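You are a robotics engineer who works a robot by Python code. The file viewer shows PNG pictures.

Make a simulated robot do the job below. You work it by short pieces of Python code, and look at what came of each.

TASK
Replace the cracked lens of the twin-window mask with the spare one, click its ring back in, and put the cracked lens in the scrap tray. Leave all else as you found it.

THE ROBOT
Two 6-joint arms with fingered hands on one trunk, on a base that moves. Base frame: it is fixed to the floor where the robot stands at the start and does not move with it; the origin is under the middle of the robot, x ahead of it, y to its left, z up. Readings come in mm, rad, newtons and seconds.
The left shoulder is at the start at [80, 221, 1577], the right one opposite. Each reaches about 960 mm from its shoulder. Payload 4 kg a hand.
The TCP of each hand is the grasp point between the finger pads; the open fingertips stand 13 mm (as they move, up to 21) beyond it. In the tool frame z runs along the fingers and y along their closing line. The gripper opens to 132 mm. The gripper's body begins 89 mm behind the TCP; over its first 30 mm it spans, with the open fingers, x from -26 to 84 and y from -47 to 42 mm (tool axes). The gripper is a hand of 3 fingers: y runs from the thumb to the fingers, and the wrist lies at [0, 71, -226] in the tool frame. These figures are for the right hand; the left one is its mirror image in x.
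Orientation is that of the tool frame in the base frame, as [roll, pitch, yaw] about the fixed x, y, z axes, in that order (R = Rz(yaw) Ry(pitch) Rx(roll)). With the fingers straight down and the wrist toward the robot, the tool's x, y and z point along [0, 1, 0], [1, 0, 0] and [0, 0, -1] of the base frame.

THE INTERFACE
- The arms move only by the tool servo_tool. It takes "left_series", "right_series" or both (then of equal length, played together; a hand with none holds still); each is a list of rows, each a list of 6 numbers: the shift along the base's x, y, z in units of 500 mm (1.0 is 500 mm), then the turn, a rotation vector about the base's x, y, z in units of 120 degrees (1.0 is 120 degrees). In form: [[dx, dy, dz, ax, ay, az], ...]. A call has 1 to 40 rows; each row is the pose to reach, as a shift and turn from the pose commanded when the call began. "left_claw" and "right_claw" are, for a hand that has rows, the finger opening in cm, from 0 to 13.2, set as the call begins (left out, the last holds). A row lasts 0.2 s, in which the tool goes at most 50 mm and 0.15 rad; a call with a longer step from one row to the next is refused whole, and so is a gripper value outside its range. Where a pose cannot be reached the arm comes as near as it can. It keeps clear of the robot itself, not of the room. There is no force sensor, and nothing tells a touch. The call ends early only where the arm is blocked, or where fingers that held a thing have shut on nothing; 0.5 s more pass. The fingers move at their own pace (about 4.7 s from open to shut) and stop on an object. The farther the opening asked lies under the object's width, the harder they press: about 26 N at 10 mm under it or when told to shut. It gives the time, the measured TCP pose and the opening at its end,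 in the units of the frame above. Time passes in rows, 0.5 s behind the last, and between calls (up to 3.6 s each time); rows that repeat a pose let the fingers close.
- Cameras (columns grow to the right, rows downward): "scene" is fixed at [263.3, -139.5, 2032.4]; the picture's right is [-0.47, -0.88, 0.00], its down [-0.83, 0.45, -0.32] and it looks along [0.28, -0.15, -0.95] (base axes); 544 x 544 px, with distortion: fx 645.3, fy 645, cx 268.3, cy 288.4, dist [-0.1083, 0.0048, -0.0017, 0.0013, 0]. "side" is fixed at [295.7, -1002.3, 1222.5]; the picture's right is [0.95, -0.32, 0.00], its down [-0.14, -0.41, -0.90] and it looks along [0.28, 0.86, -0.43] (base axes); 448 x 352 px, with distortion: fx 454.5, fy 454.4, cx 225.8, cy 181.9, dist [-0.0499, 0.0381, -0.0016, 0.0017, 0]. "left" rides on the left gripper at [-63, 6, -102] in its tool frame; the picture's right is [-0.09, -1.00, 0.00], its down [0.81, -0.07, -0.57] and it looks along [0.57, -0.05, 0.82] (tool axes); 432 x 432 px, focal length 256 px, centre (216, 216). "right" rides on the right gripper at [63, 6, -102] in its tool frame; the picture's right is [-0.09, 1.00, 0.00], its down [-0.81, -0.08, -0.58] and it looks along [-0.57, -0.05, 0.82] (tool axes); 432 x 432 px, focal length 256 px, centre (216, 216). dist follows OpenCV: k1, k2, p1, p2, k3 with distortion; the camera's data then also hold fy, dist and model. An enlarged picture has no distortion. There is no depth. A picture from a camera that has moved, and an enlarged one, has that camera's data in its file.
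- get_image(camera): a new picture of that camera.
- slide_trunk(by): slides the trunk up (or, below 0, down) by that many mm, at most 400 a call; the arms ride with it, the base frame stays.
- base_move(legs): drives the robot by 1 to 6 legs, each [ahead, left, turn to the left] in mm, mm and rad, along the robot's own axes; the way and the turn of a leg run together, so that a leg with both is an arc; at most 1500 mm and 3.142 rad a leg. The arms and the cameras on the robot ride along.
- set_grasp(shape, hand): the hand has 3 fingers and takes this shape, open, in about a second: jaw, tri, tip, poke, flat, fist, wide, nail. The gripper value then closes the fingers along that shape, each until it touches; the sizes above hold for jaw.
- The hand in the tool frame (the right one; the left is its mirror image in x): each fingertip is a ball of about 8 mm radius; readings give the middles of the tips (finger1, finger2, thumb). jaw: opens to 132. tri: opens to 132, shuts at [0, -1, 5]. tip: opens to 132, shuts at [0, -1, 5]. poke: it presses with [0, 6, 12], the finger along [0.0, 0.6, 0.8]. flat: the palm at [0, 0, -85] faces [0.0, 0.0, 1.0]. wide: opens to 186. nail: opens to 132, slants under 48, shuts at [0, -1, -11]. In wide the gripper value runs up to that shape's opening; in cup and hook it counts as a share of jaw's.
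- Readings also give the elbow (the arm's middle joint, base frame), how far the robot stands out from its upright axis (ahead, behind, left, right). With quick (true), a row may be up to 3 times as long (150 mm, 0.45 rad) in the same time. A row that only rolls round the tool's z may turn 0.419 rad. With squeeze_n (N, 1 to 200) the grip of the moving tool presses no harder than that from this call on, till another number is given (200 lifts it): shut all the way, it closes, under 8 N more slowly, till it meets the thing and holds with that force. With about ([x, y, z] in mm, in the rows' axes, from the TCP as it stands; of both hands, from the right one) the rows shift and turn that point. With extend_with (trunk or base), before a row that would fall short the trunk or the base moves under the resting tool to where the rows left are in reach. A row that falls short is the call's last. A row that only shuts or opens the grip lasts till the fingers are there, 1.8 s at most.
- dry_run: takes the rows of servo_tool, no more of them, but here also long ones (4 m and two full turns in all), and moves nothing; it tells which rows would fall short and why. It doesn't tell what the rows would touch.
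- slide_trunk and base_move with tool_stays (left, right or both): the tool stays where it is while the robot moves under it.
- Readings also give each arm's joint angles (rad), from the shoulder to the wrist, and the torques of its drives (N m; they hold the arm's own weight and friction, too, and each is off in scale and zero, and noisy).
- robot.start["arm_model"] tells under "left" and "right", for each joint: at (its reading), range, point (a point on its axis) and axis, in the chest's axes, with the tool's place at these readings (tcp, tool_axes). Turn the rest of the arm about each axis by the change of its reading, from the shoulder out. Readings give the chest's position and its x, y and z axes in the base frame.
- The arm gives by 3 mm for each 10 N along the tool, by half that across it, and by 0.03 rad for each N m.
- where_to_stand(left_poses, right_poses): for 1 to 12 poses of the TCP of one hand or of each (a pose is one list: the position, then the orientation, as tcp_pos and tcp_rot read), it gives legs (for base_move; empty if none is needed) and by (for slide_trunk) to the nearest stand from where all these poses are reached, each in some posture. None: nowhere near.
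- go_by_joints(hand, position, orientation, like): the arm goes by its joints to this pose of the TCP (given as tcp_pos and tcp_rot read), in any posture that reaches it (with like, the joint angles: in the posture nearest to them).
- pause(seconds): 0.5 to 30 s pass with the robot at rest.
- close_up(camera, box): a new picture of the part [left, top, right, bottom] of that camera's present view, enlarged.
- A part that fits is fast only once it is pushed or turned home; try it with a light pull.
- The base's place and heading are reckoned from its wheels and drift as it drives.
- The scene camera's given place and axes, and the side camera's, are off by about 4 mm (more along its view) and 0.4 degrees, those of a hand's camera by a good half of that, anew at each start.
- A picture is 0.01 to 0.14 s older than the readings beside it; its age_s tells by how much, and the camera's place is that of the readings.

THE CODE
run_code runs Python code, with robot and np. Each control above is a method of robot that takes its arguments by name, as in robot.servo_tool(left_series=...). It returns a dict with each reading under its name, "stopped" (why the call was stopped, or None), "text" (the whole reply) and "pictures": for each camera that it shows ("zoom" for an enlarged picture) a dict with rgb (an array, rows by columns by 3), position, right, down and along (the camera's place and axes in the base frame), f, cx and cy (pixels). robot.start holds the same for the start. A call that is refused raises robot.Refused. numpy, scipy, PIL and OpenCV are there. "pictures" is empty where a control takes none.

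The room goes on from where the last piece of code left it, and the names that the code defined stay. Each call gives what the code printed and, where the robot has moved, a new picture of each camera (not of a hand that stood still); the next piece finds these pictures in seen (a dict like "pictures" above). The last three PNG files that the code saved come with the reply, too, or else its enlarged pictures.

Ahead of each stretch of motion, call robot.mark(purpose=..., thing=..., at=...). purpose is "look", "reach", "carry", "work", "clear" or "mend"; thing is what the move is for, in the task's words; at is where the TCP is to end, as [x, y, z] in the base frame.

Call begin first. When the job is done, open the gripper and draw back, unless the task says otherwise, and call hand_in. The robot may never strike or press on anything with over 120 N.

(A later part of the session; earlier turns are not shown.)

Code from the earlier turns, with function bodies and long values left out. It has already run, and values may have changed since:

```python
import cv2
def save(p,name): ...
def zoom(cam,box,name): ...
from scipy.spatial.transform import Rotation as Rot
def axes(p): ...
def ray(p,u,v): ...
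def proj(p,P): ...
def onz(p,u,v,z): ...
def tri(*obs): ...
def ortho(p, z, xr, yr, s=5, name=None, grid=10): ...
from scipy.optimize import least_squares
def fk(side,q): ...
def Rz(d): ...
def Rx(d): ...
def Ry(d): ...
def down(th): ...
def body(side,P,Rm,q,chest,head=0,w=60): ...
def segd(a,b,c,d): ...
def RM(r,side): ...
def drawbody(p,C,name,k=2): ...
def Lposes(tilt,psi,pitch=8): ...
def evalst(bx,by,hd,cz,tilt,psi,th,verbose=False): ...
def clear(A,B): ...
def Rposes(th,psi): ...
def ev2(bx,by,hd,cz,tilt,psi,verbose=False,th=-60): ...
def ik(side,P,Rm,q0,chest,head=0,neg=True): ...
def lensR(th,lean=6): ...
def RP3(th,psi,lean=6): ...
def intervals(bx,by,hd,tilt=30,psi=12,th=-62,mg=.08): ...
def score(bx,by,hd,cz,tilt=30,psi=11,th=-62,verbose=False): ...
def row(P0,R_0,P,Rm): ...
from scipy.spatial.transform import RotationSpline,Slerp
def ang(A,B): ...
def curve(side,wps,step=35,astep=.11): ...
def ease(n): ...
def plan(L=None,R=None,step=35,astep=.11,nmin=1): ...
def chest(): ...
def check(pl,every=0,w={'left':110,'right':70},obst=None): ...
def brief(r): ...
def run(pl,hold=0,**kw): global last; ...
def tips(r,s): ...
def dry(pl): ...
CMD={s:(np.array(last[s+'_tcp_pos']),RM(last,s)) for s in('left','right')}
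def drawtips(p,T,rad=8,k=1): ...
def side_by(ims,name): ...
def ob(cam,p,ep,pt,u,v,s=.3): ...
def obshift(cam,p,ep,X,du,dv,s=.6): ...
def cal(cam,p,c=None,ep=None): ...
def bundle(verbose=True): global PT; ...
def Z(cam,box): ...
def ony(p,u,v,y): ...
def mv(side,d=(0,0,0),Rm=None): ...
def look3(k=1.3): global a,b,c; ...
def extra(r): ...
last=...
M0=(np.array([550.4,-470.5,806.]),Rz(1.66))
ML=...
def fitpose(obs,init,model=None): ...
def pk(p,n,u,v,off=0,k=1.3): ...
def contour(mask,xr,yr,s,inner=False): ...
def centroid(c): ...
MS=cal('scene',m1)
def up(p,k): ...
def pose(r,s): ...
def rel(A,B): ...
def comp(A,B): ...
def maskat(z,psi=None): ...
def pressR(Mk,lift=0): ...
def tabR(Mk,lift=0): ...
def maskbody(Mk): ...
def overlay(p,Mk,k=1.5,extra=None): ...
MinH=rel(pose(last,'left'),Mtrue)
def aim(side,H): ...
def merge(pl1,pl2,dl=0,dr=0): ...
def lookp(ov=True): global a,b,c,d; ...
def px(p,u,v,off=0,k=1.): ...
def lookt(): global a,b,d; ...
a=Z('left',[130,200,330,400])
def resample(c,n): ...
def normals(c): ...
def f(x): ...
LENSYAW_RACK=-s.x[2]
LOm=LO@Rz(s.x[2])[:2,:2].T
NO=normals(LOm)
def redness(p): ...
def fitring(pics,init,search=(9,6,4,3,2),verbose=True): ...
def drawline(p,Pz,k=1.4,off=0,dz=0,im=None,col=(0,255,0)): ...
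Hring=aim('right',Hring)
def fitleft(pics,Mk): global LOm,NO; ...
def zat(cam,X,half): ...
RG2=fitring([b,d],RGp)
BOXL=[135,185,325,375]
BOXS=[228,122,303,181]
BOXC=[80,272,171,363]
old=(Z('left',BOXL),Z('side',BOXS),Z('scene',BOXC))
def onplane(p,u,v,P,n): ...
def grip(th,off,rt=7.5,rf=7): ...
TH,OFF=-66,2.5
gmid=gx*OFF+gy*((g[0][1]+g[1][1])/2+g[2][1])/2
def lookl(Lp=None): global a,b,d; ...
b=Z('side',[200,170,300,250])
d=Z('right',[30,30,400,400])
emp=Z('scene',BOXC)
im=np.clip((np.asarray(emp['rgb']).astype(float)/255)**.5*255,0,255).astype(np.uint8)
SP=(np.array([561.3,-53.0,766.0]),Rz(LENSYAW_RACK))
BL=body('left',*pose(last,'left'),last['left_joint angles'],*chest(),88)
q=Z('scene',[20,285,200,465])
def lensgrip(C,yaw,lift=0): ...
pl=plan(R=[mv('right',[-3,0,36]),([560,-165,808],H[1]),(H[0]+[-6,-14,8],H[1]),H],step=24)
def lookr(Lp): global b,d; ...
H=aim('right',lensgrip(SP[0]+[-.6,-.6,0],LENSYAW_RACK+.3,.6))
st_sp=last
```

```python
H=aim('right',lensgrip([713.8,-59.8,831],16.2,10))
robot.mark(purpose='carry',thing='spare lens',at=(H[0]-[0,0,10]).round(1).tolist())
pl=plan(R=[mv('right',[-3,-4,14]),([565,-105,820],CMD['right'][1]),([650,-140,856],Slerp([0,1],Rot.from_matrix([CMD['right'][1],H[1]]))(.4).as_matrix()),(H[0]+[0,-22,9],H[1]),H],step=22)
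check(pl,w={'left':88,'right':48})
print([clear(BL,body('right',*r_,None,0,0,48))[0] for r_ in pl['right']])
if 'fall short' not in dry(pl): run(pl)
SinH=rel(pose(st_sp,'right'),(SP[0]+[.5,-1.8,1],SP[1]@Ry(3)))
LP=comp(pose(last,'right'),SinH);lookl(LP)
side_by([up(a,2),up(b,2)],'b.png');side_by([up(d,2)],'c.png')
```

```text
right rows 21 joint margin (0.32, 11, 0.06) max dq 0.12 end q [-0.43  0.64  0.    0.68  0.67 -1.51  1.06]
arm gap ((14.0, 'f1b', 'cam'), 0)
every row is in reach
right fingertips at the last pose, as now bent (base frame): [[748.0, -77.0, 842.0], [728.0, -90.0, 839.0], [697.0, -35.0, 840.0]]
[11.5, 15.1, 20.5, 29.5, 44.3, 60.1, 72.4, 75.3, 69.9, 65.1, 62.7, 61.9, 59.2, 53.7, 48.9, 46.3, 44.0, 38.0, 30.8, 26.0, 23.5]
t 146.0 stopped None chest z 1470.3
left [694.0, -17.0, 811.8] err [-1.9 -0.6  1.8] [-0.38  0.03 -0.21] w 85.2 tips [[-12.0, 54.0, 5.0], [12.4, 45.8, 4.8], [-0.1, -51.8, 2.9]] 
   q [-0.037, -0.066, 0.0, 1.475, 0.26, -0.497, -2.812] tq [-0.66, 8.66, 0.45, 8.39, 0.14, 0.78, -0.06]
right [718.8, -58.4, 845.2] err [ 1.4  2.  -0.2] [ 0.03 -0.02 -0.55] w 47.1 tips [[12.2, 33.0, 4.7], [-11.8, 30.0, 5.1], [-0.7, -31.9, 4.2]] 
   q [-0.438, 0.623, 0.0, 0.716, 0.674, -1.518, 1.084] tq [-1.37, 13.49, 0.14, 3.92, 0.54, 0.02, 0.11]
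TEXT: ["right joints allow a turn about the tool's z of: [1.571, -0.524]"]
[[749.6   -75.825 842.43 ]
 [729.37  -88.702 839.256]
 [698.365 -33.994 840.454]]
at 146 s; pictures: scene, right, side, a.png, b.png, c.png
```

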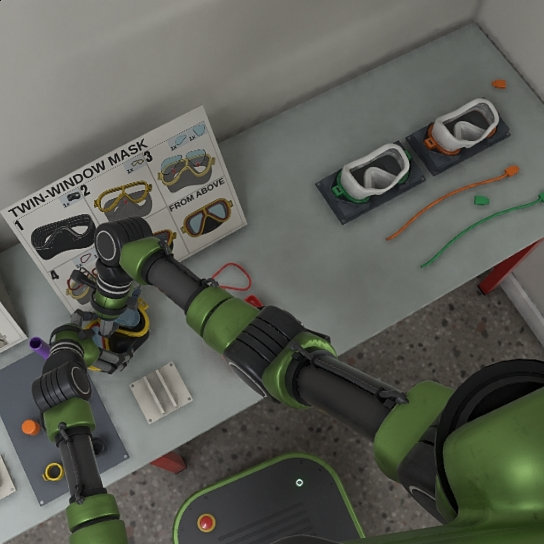

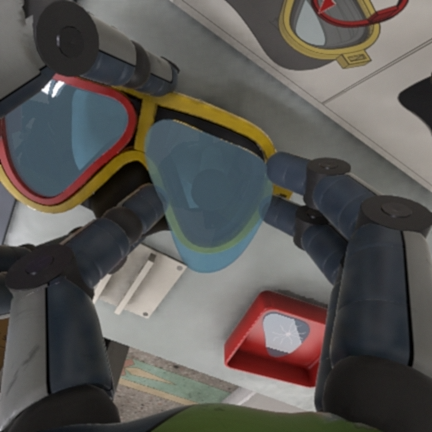

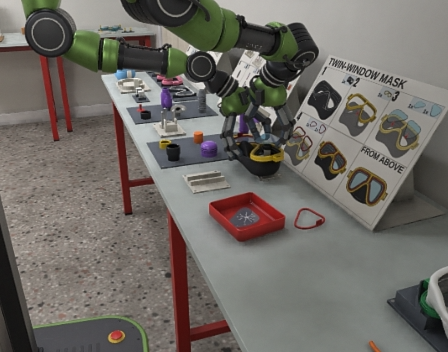

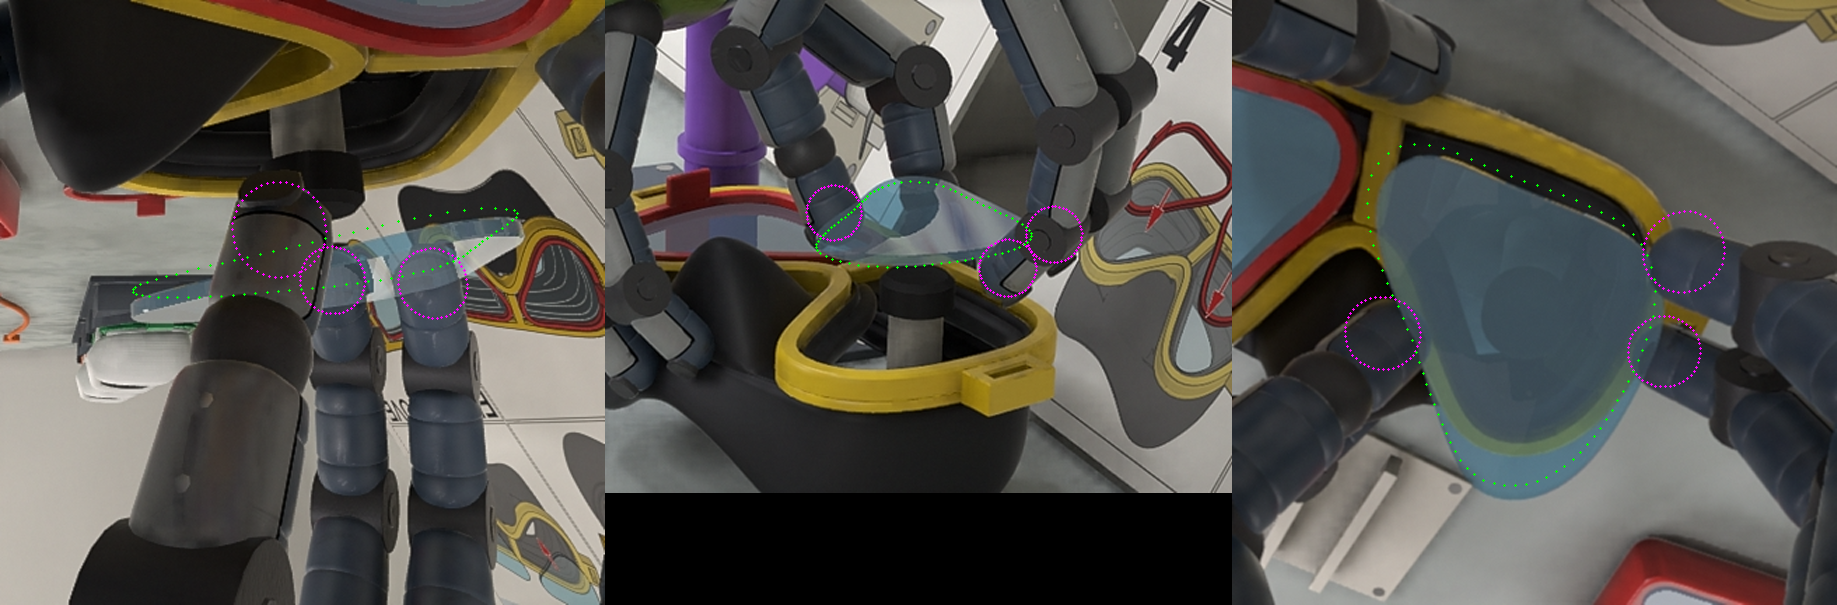

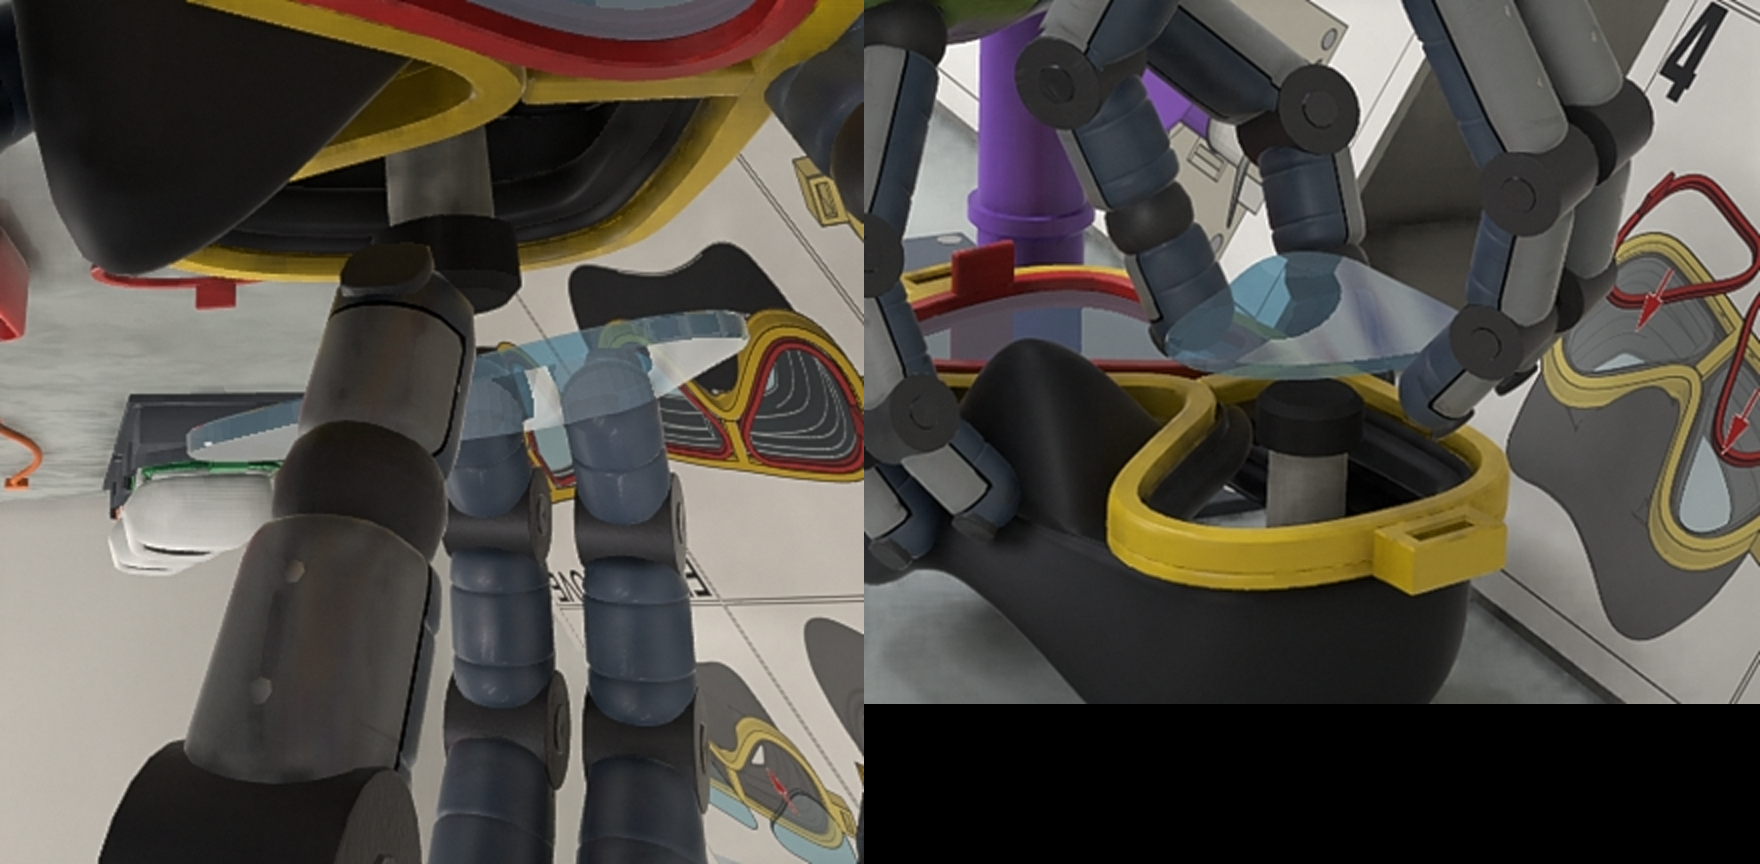

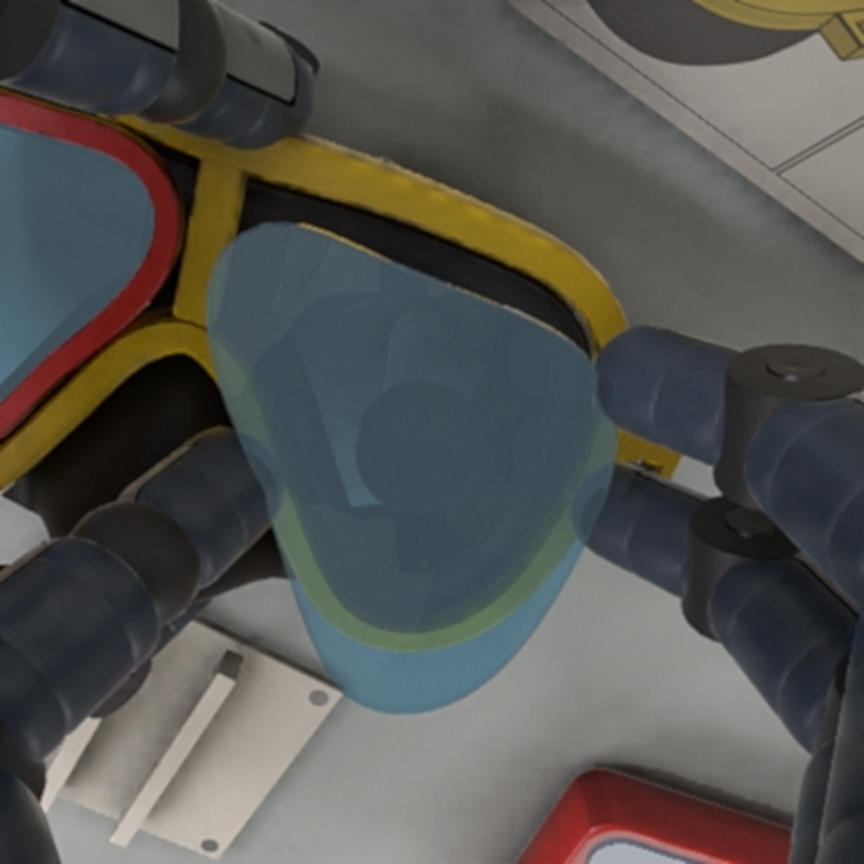

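```python
def sil(p,Pz,th=3.0):
    X=np.r_[np.c_[LOm,np.full(len(LOm),th/2)],np.c_[LOm,np.full(len(LOm),-th/2)]]
    return cv2.convexHull(proj(p,Pz[0]+X@Pz[1].T).astype(np.float32))[:,0].astype(float)
def sdist(H,pts):
    e=np.roll(H,-1,0)-H;n=np.c_[e[:,1],-e[:,0]];n/=np.linalg.norm(n,axis=1)[:,None];n*=np.sign(((H-H.mean(0))*n).sum(1))[:,None]
    return ((pts[:,None]-H[None])*n[None]).sum(2).max(1)
def fitlens(sets,init,level=False):
    def f(x):
        r_=x[3:]/50*([0,0,1] if level else 1)
        Pz=(init[0]+x[:3],cv2.Rodrigues(r_)[0]@init[1])
        return np.concatenate([sdist(sil(p,Pz),(np.array(pts,float)-[off,0]+.5)/k-.5)*np.linalg.norm(Pz[0]-p['position'])/p['f'] for p,k,off,pts in sets]+[x*.01])
    def J(x): return np.stack([(f(x+e*.05)-f(x-e*.05))/.1 for e in np.eye(6)],1)
    s=least_squares(f,np.zeros(6),jac=J,loss='soft_l1',f_scale=.5);Pz=(init[0]+s.x[:3],cv2.Rodrigues(s.x[3:]/50*([0,0,1] if level else 1))[0]@init[1])
    print('lens',Pz[0].round(2),Rot.from_matrix(Pz[1]).as_euler('xyz',degrees=True).round(2),'rms',s.fun.std().round(2),'mean',s.fun.mean().round(2));return Pz
oL=(old[0],2.2,0,[(172,432),(200,402),(300,376),(450,337),(600,297),(720,282),(790,288),(811,320),(770,375),(700,432),(600,457),(400,467),(280,467)])
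oS=(old[1],2.2,0,[(356,335),(400,272),(450,221),(490,207),(560,221),(650,258),(689,297),(650,335),(540,362),(430,369),(375,360)])
oC=(old[2],2,0,[(266,545),(290,482),(400,388),(520,329),(600,358),(700,460),(748,570),(720,643),(650,667),(500,644),(330,611)])
I0=(np.array([714.4,-59.8,831]),Rz(17.5))
OldP=fitlens([oL,oS,oC],I0);fitlens([oS,oC],I0,True)
nL=(a,2,0,[(187,440),(200,421),(270,404),(520,346),(600,326),(690,311),(725,311),(748,330),(735,353),(690,381),(620,412),(550,429),(480,439),(260,458),(205,459)])
nS=(b,2,864,[(1166,350),(1200,309),(1240,272),(1300,251),(1350,262),(1420,293),(1400,370),(1330,375),(1250,377),(1190,371)])
nR=(d,2,0,[(208,305),(225,248),(285,222),(400,263),(520,313),(580,350),(617,440),(565,572),(500,668),(405,714),(340,685),(300,595),(225,400)])
NewP=fitlens([nL,nS,nR],LP)
Mk=comp(pose(last,'left'),MinH);print('window',Mk[0]+Mk[1]@np.array([.25,-42.3,0]),Rot.from_matrix(Mk[1]).as_euler('xyz',degrees=True))
```

```text
lens [714.42 -60.32 831.06] [ 0.22  0.44 16.76] rms 0.7 mean -0.11
lens [714.53 -59.61 829.81] [ 0.    0.   17.46] rms 0.31 mean -0.25
lens [715.74 -59.95 844.64] [-0.16  3.3  14.23] rms 0.81 mean -0.25
window [714.331 -60.177 816.197] [-0.357  0.137 15.792]
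at 146 s; pictures: none, as the robot has not moved
```

```python
Tgt=(np.array([714.2,-60.3,831.06+.6]),Rot.from_euler('xyz',[.2,.4,15.5],degrees=True).as_matrix())
SinH=rel(pose(last,'right'),NewP)
Hn=comp(Tgt,rel(NewP,pose(last,'right')))
def aim2(side,H):
    P,Rm=pose(last,side);return H[0]+(CMD[side][0]-P),H[1]@Rm.T@CMD[side][1]
H=aim2('right',Hn);H=(H[0]+[.3,.8,0],H[1])
pl=merge(plan(L=[mv('left',[0,0,-3])],step=1.2),plan(R=[H],step=2.6))
if 'fall short' not in dry(pl): run(pl)
LP=comp(pose(last,'right'),SinH);print(LP[0],Rot.from_matrix(LP[1]).as_euler('xyz',degrees=True));lookl(Tgt)
side_by([up(a,2),up(b,2)],'b.png')
```

```text
t 150.3 stopped None chest z 1470.3
left [693.9, -17.0, 807.7] err [-2.  -0.6  0.7] [-0.38  0.03 -0.21] w 85.2 tips [[-12.0, 54.0, 5.0], [12.4, 45.8, 4.8], [-0.1, -51.8, 2.9]] 
   q [-0.037, -0.061, 0.0, 1.461, 0.265, -0.489, -2.817] tq [-0.45, 8.69, 0.54, 8.15, 0.12, 0.8, 0.0]
right [716.0, -60.4, 831.1] err [-0.1 -0.5 -1.5] [-0.13 -0.22 -0.27] w 46.7 tips [[11.3, 32.0, 5.6], [-11.8, 30.0, 5.1], [-0.7, -31.9, 4.2]] 
   q [-0.44, 0.586, 0.0, 0.737, 0.668, -1.48, 1.025] tq [-0.72, 12.66, 0.09, 3.78, 0.45, 0.01, 0.06]
TEXT: ["left joints allow a turn about the tool's z of: [0.0, -5.934]", "right joints allow a turn about the tool's z of: [1.745, -0.524]"]
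[713.013 -62.018 830.361] [-0.032  0.249 15.782]
[[746.177 -76.71  828.567]
 [727.685 -90.306 825.239]
 [695.168 -36.472 825.693]]
at 151 s; pictures: scene, right, side, a.png, b.png
```

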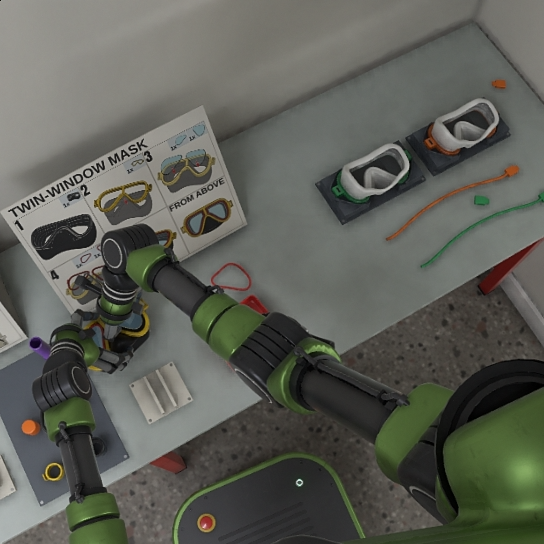

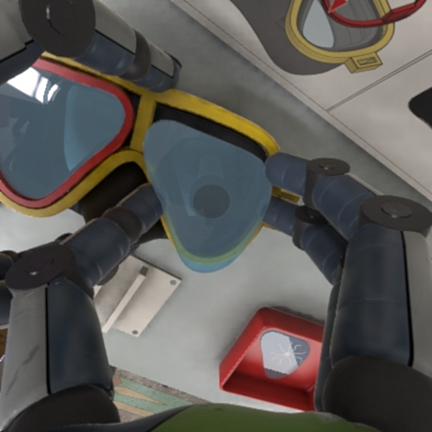

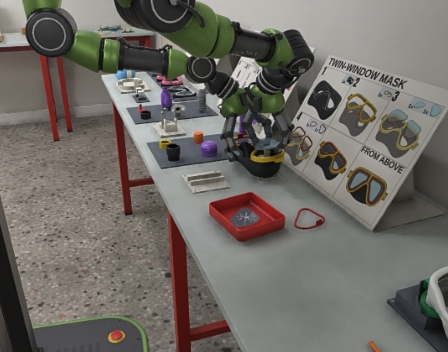

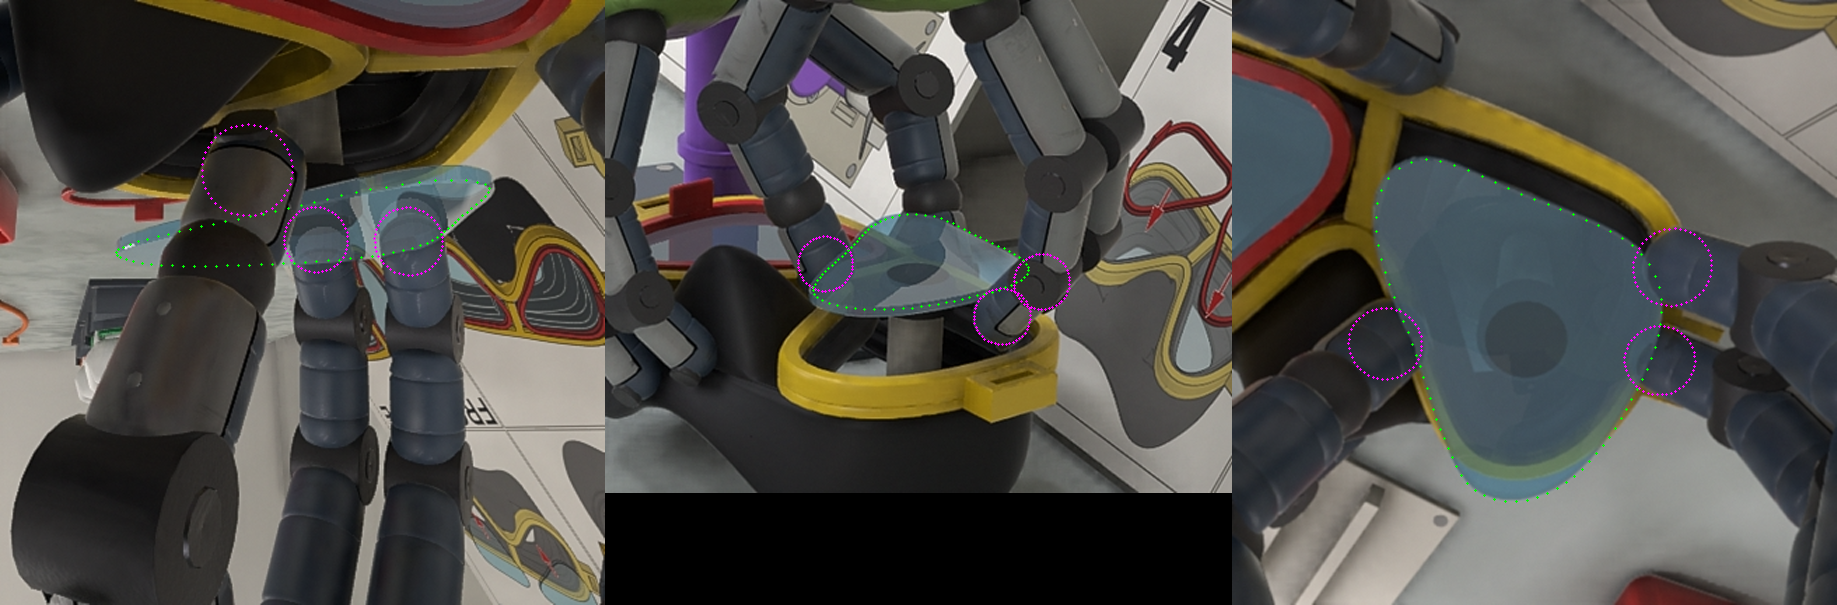

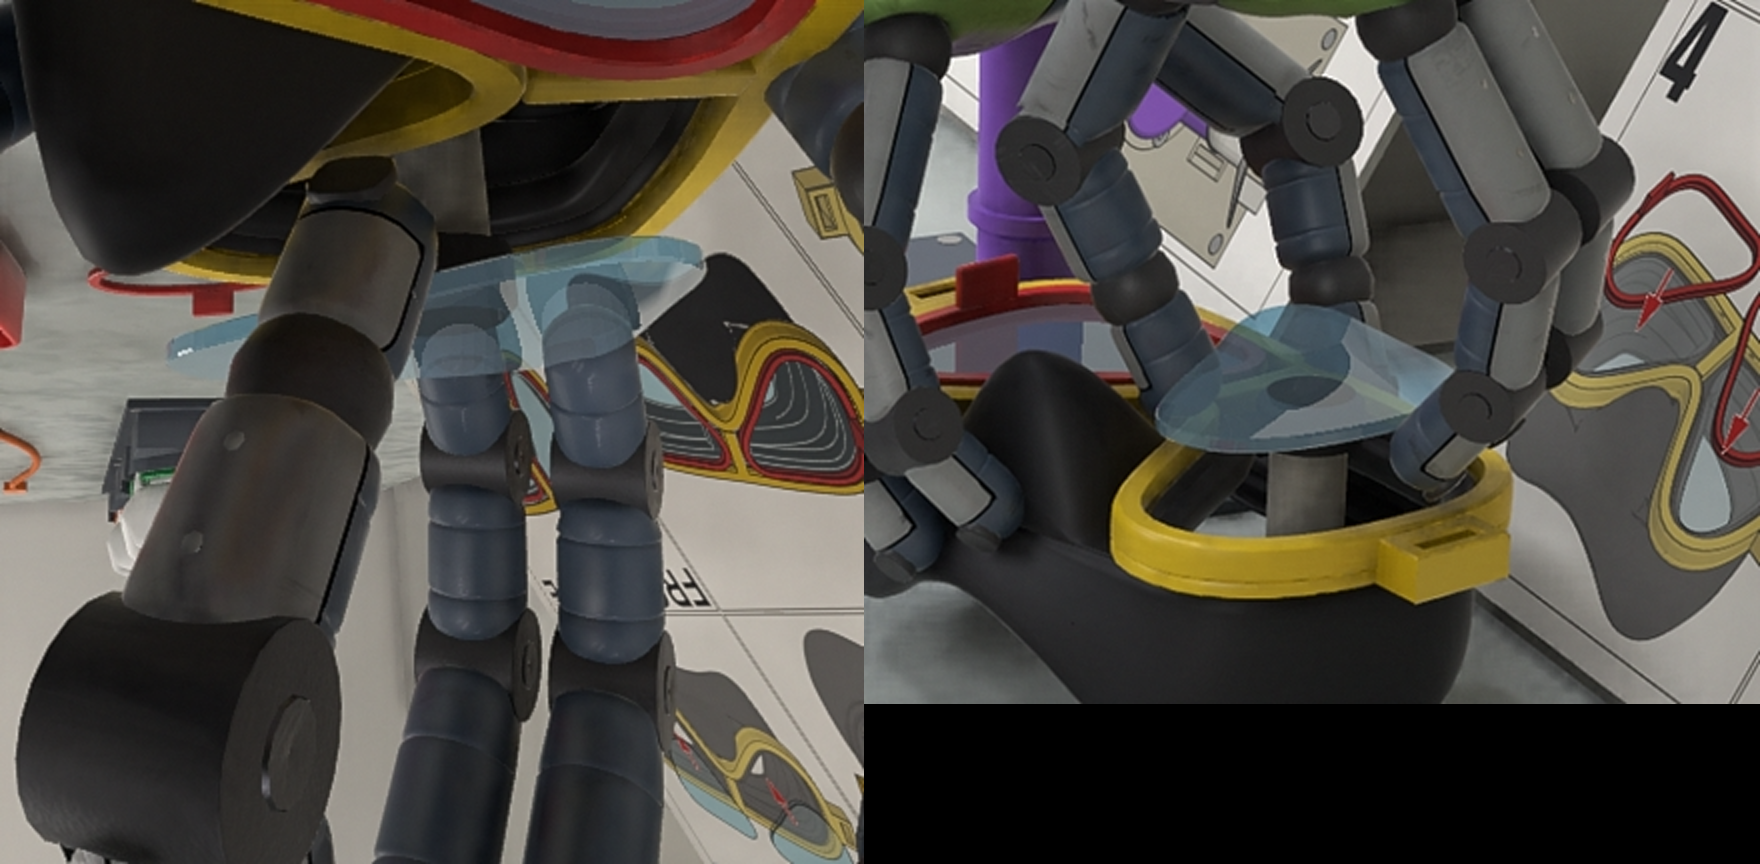

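```python
robot.mark(purpose='clear',thing='spare lens',at=(CMD['right'][0]+[0,0,25]).round(1).tolist())
run({'right':[mv('right')]},hold=1,right_claw=6.1)
lookl(Tgt)
```

```text
t 152.3 stopped None chest z 1470.3
left [693.9, -16.9, 807.6] err [-2.  -0.5  0.6] [-0.26  0.   -0.47] w 85.0 tips [[-12.0, 54.0, 5.0], [12.4, 45.8, 4.8], [-0.1, -51.8, 2.9]] 
   q [-0.037, -0.063, 0.0, 1.461, 0.265, -0.489, -2.817] tq [-0.88, 8.71, 0.15, 8.35, 0.34, 0.84, -0.05]
right [716.6, -59.3, 831.6] err [ 0.5  0.6 -1. ] [-0.13 -0.22 -0.49] w 60.0 tips [[12.6, 38.2, 4.6], [-12.5, 38.1, 5.5], [-0.2, -39.4, 3.7]] 
   q [-0.44, 0.588, 0.0, 0.735, 0.668, -1.48, 1.025] tq [-1.29, 13.12, 0.08, 4.04, 0.65, -0.14, 0.08]
TEXT: ["right joints allow a turn about the tool's z of: [1.745, -0.524]"]
[[751.579 -79.656 830.488]
 [732.993 -95.803 825.523]
 [691.265 -29.33  826.497]]
at 153 s; pictures: scene, right, side, a.png
```

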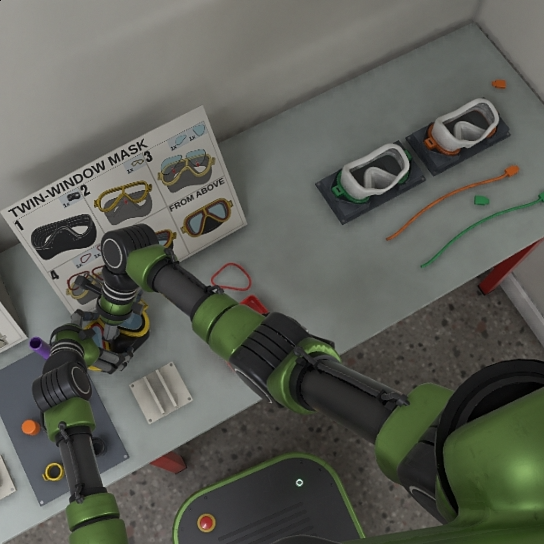

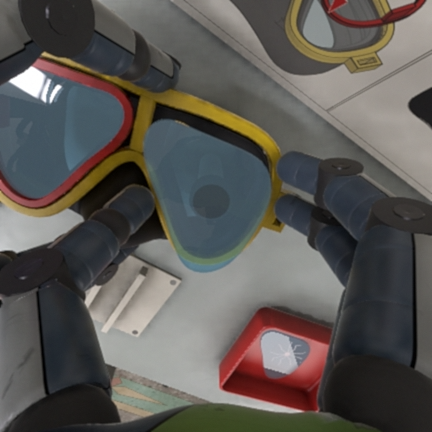

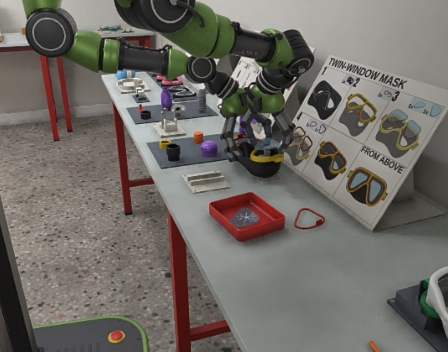

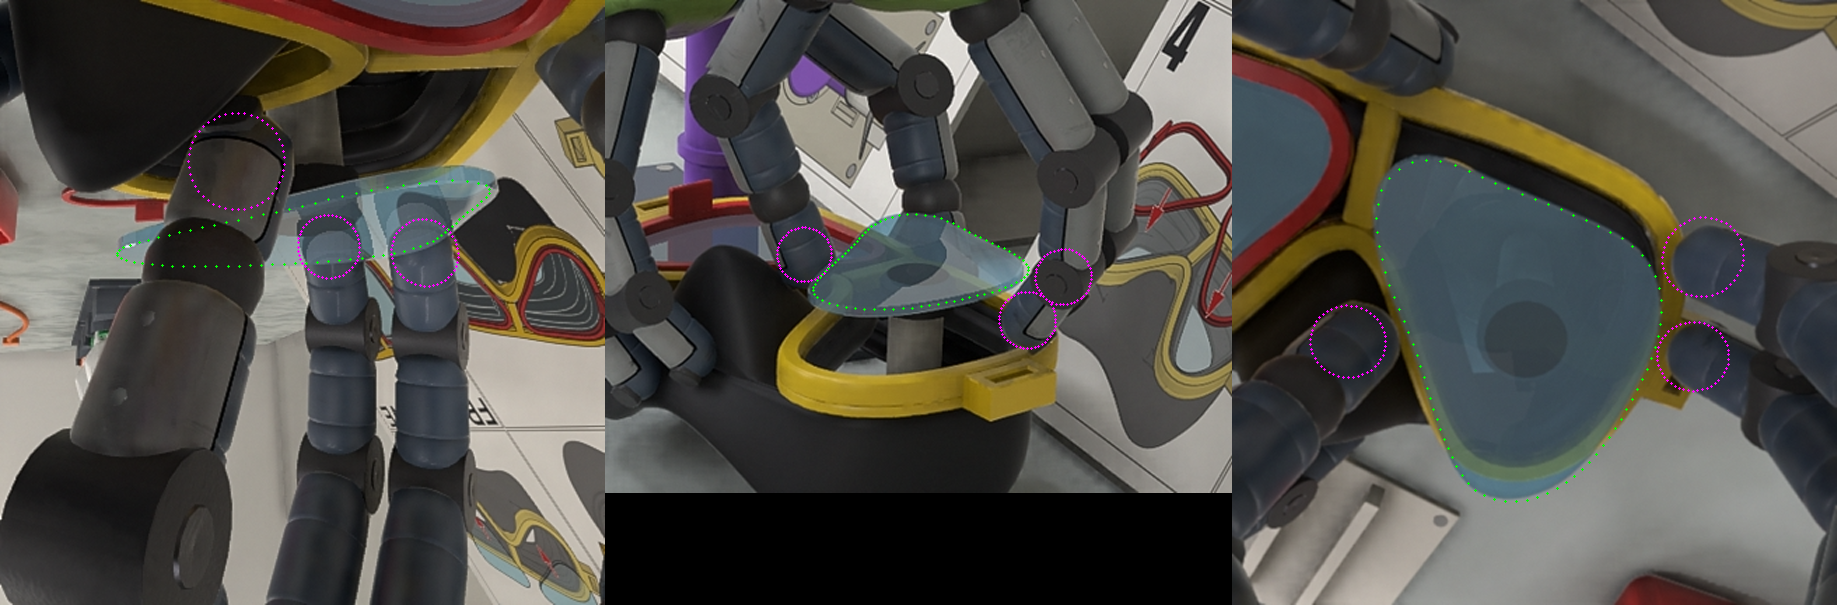

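```python
RG=fitring([zat('side',RG2[0],38),zat('scene',RG2[0],46)],RG2)
def flat(Pz): return Pz[0],Rz(Rot.from_matrix(Pz[1]).as_euler('xyz',degrees=True)[2])
def tabgrip(Rg,lift=0):
    Rm=Rg[1]@Rx(-3.5)@down(-90);return Rg[0]+Rg[1]@np.array([0,-27.7,10.0+lift])-Rm@np.array([0,.6,4.5]),Rm
RG=flat((np.r_[RG[0][:2],751.2],RG[1]))
H=tabgrip(RG,9)
robot.mark(purpose='reach',thing='ring, by its tab',at=tabgrip(RG)[0].round(1).tolist())
pr=plan(R=[mv('right',[0,0,8]),mv('right',[1,-3,24]),([730,-170,856],Slerp([0,1],Rot.from_matrix([CMD['right'][1],H[1]]))(.5).as_matrix()),(H[0]+[1,8,32],H[1]),H],step=24)
pl=merge(plan(L=[mv('left',[0,0,12])],step=2.5),pr,10,0)
check(pl,w={'left':88,'right':60});print([r_[0].round().tolist() for r_ in pl['right'][:9]])
```

```text
ring [ 709.2  -293.07  751.54] [-0.01 -0.05 19.86] n [146, 149] med 0.19
left rows 22 joint margin (0.22, 0, 0.04) max dq 0.04 end q [-0.05 -0.06  0.    1.49  0.22 -0.52 -2.76]
right rows 22 joint margin (0.35, 11, 0.04) max dq 0.08 end q [ 0.    0.63  0.    0.47  0.57 -1.44  0.95]
arm gap ((22.5, 'palm', 'thb'), 2)
every row is in reach
left fingertips at the last pose, as now bent (base frame): [[641.0, -20.0, 804.0], [652.0, -39.0, 817.0], [746.0, -8.0, 822.0]]
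right fingertips at the last pose, as now bent (base frame): [[742.0, -350.0, 772.0], [720.0, -358.0, 772.0], [705.0, -281.0, 768.0]]
[[716.0, -60.0, 835.0], [716.0, -60.0, 839.0], [716.0, -60.0, 846.0], [717.0, -62.0, 856.0], [718.0, -69.0, 857.0], [721.0, -83.0, 857.0], [724.0, -102.0, 856.0], [727.0, -125.0, 856.0], [729.0, -147.0, 856.0]]
at 156 s; pictures: scene, side, 253_zoom.png, 255_zoom.png
```

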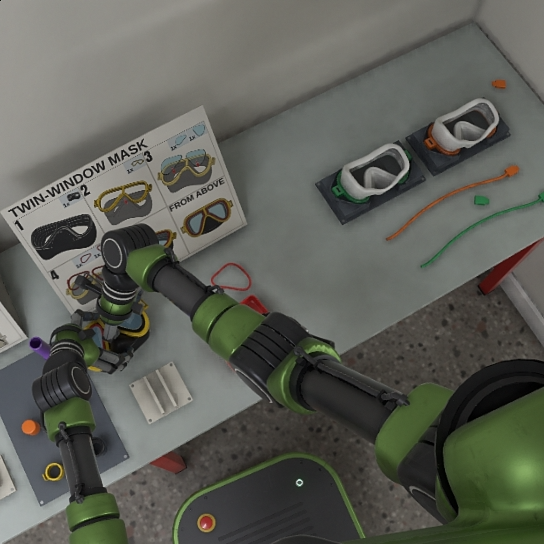

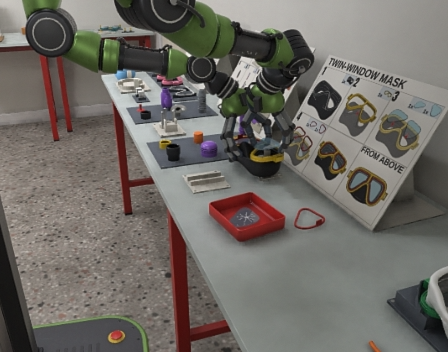

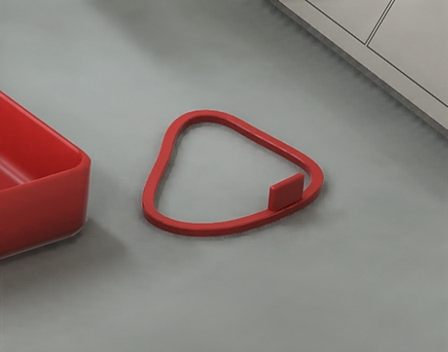

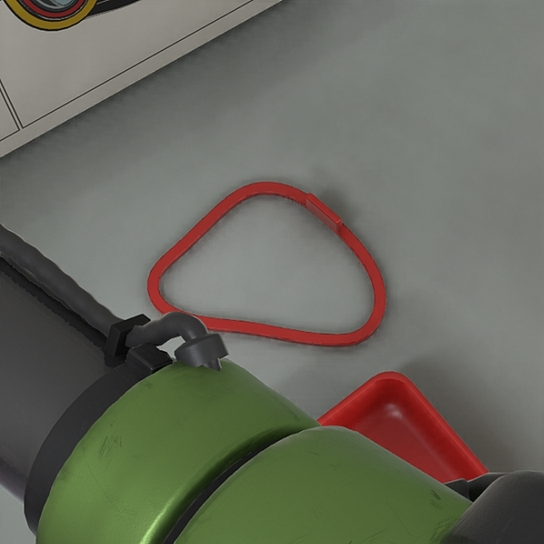

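```python
Hrel=(np.array([718.3,-316.3,766.3]),Hring[1])
H=(Hrel[0]+[-.5,0,10.4],Hrel[1])
pr=plan(R=[mv('right',[0,0,8]),mv('right',[1,-3,24]),([730,-170,856],Slerp([0,1],Rot.from_matrix([CMD['right'][1],H[1]]))(.5).as_matrix()),(H[0]+[1,8,32],H[1]),H],step=24)
pl=merge(plan(L=[mv('left',[0,0,11.5])],step=2.5),pr,10,0)
if 'fall short' not in dry(pl): run(pl)
new=(Z('left',BOXL),Z('side',BOXS),Z('scene',BOXC))
side_by([up(new[0],2.2)],'a.png');side_by([up(new[1],2.2)],'b.png');side_by([up(new[2],2)],'c.png')
```

```text
t 162.8 stopped None chest z 1469.7
left [694.3, -16.9, 819.3] err [-1.6 -0.5  0.8] [-0.09  0.03 -0.35] w 85.2 tips [[-12.0, 54.0, 5.0], [12.4, 45.8, 4.8], [-0.1, -51.8, 2.9]] 
   q [-0.037, -0.072, 0.0, 1.506, 0.248, -0.524, -2.798] tq [-0.5, 8.56, 0.22, 8.12, 0.26, 0.78, -0.05]
right [716.9, -316.8, 775.5] err [-0.9 -0.5 -1.2] [-0.3   0.06 -0.37] w 60.7 tips [[12.6, 38.2, 4.6], [-12.5, 38.1, 5.5], [-0.2, -39.5, 3.7]] 
   q [-0.012, 0.489, 0.0, 0.749, 0.604, -1.374, 1.251] tq [-1.01, 11.78, -0.1, 3.65, 0.47, 0.05, 0.11]
TEXT: ["left joints allow a turn about the tool's z of: [0.0, -5.934]", "right joints allow a turn about the tool's z of: [1.396, -0.524]"]
at 163 s; pictures: scene, right, left, side, a.png, b.png, c.png
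```

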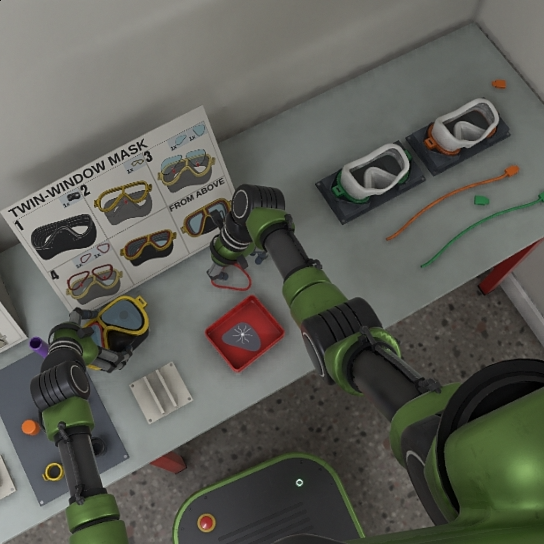

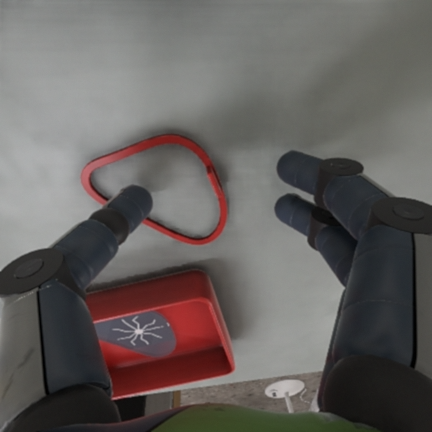

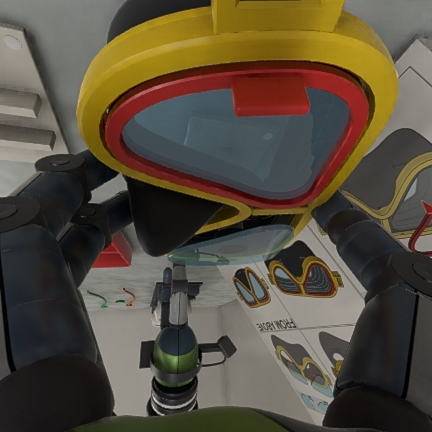

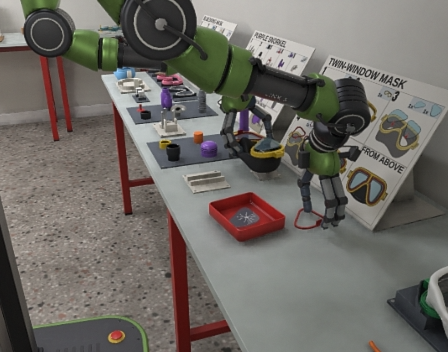

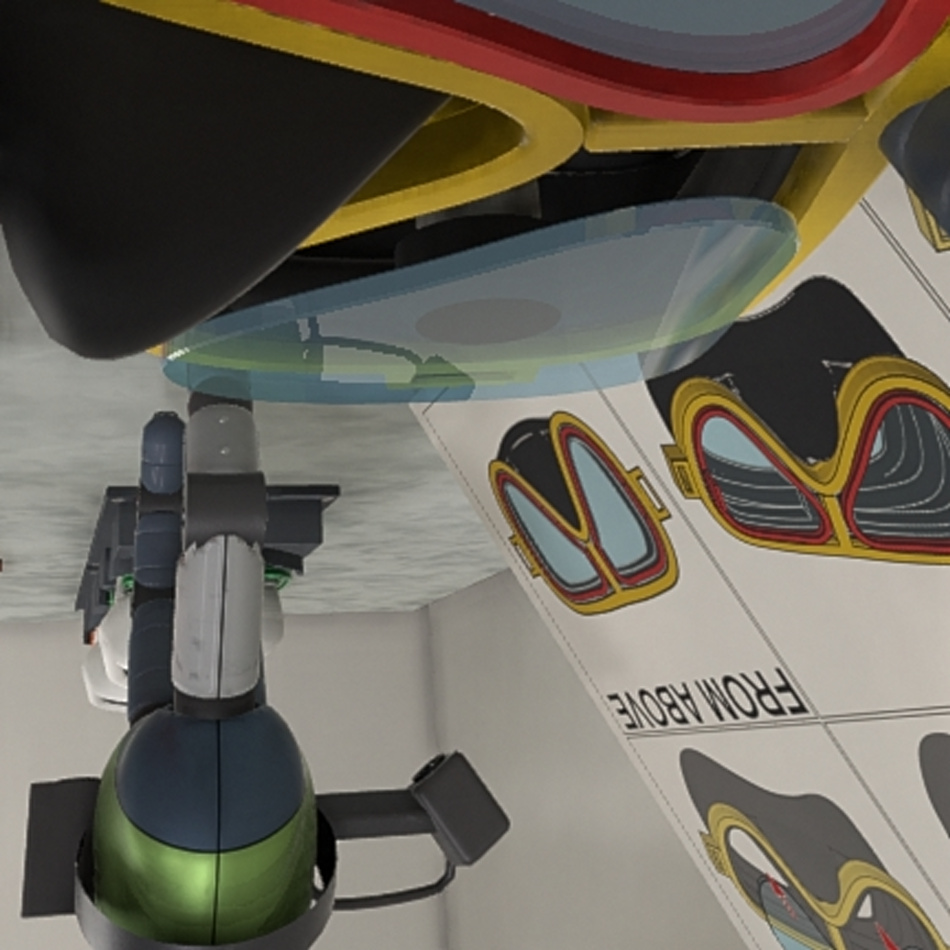

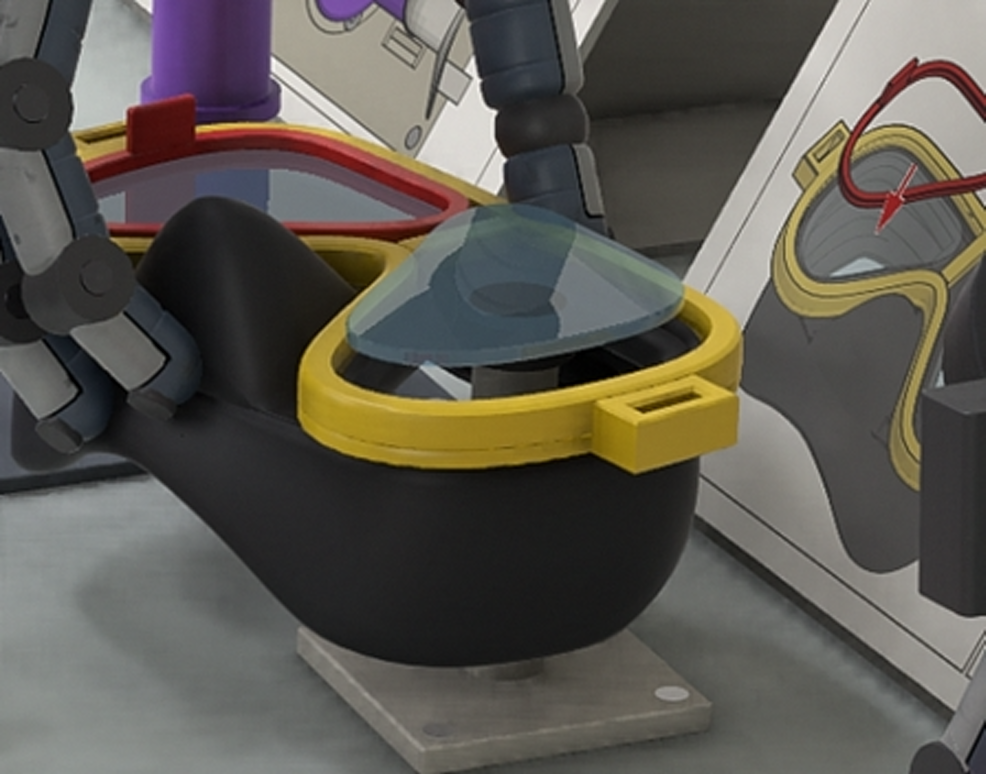

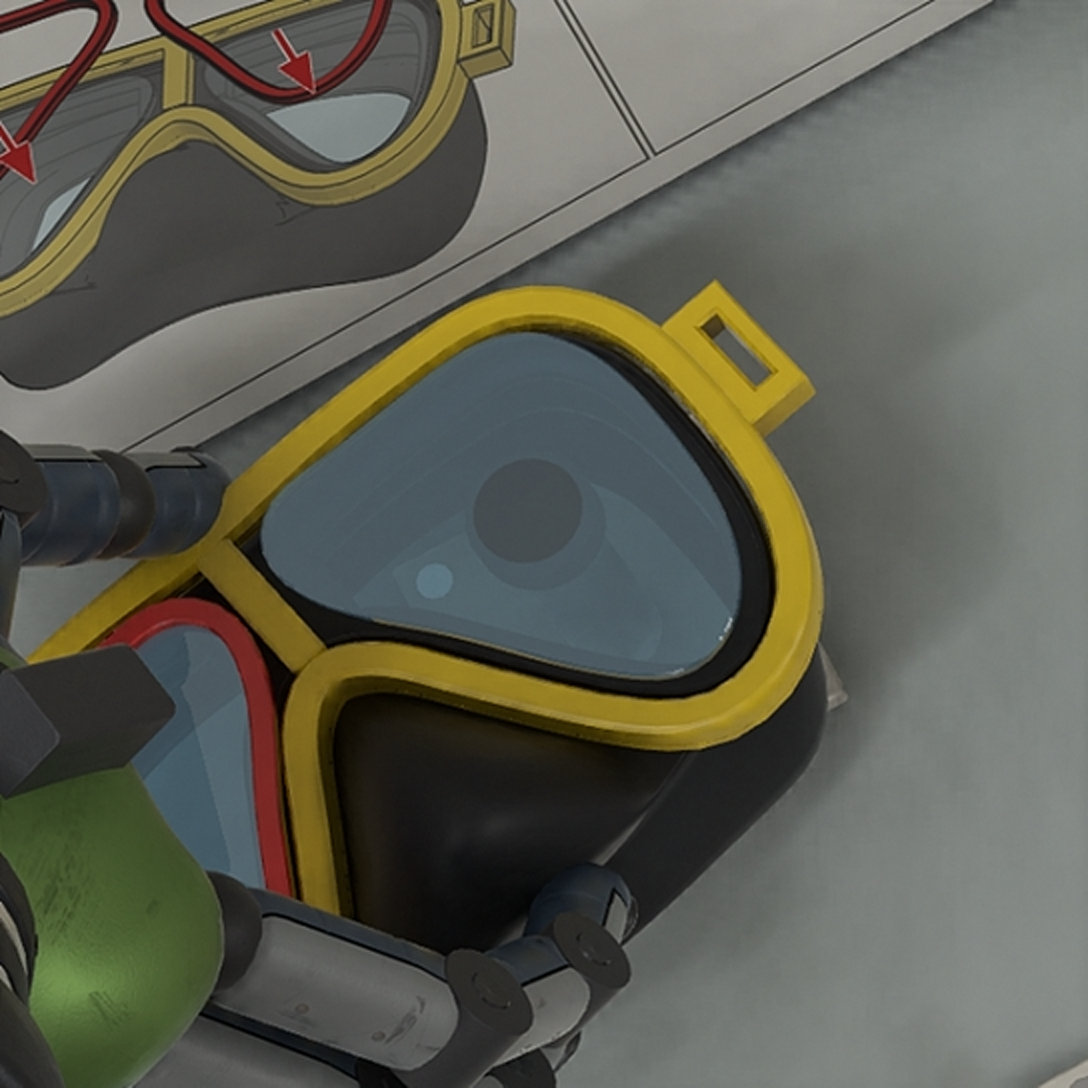

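```python
nS=(new[1],2.2,0,[(346,330),(400,268),(460,215),(500,205),(560,216),(640,254),(684,295),(650,329),(540,360),(430,365),(370,356)])
nC=(new[2],2,0,[(260,542),(285,487),(400,396),(525,332),(600,360),(700,473),(741,590),(715,652),(640,677),(500,647),(330,609)])
NP=fitlens([nS,nC],Tgt if False else (Tgt[0],Rz(15.5)),True)
Mk=comp(pose(last,'left'),MinH)
for n,X in {'brF':(583.7,-472.7),'brN':(557.5,-473.3),'blF':(583.7,-465.6),'blN':(557.5,-466.3)}.items(): ML[n]=list((np.r_[X,808.7]-M0[0])@M0[1])
Mn=fitpose([pk(new[1],'lugRn',636,424,0,2.2),pk(new[1],'lugRf',738,398,0,2.2),pk(new[2],'lugRf',716,281,0,2),pk(new[2],'lugRn',811,381,0,2),pk(new[2],'brF',233,541,0,2),pk(new[2],'brN',326,646,0,2),pk(new[2],'blF',199,567,0,2),pk(new[2],'blN',295,673,0,2)]+[(new[1],n,*proj(new[1],Mk[0]+Mk[1]@np.array(ML[n]))[0]) for n in('lugLn','lugLf')],Mk)
print('window',Mn[0]+Mn[1]@np.array([.25,-42.3,0]),Mk[0]+Mk[1]@np.array([.25,-42.3,0]))
zf=Mn[0][2]+2.5;xr,yr=(660,765),(-110,-5)
im=ortho(new[2],zf,xr,yr,9)
for off,col in((0,(0,255,0)),(3.2,(255,0,255))):
    for X in (NP[0][:2]+(LOm+NO*off)@NP[1][:2,:2].T): cv2.circle(im,(int(round((yr[1]-X[1])*9)),int(round((xr[1]-X[0])*9))),1,col,-1)
xr,yr=(498,603),(-562,-457);im0=ortho(MS,808.7,xr,yr,9)
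for off,col in((0,(0,255,0)),(3.2,(255,0,255))):
    for X in (M0[0][:2]+(LOm+NO*off+[.25,-42.3])@M0[1][:2,:2].T): cv2.circle(im0,(int(round((yr[1]-X[1])*9)),int(round((xr[1]-X[0])*9))),1,col,-1)
side_by([im,im0],'a.png')
```

```text
lens [713.76 -59.08 830.1 ] [ 0.    0.   15.14] rms 0.3 mean -0.33
pose [702.  -20.5 823.7] [-0.07  1.45 15.44] res [ 0.  -0.1 -0.   0.2  1.1  0.2  0.1 -0.5 -0.6 -0.5  0.1  0.2 -0.6 -0.2
 -0.3  0.3 -0.3 -0.2 -0.2  0.4]
window [713.473 -61.189 823.712] [714.522 -60.15  823.48 ]
at 163 s; pictures: a.png
```

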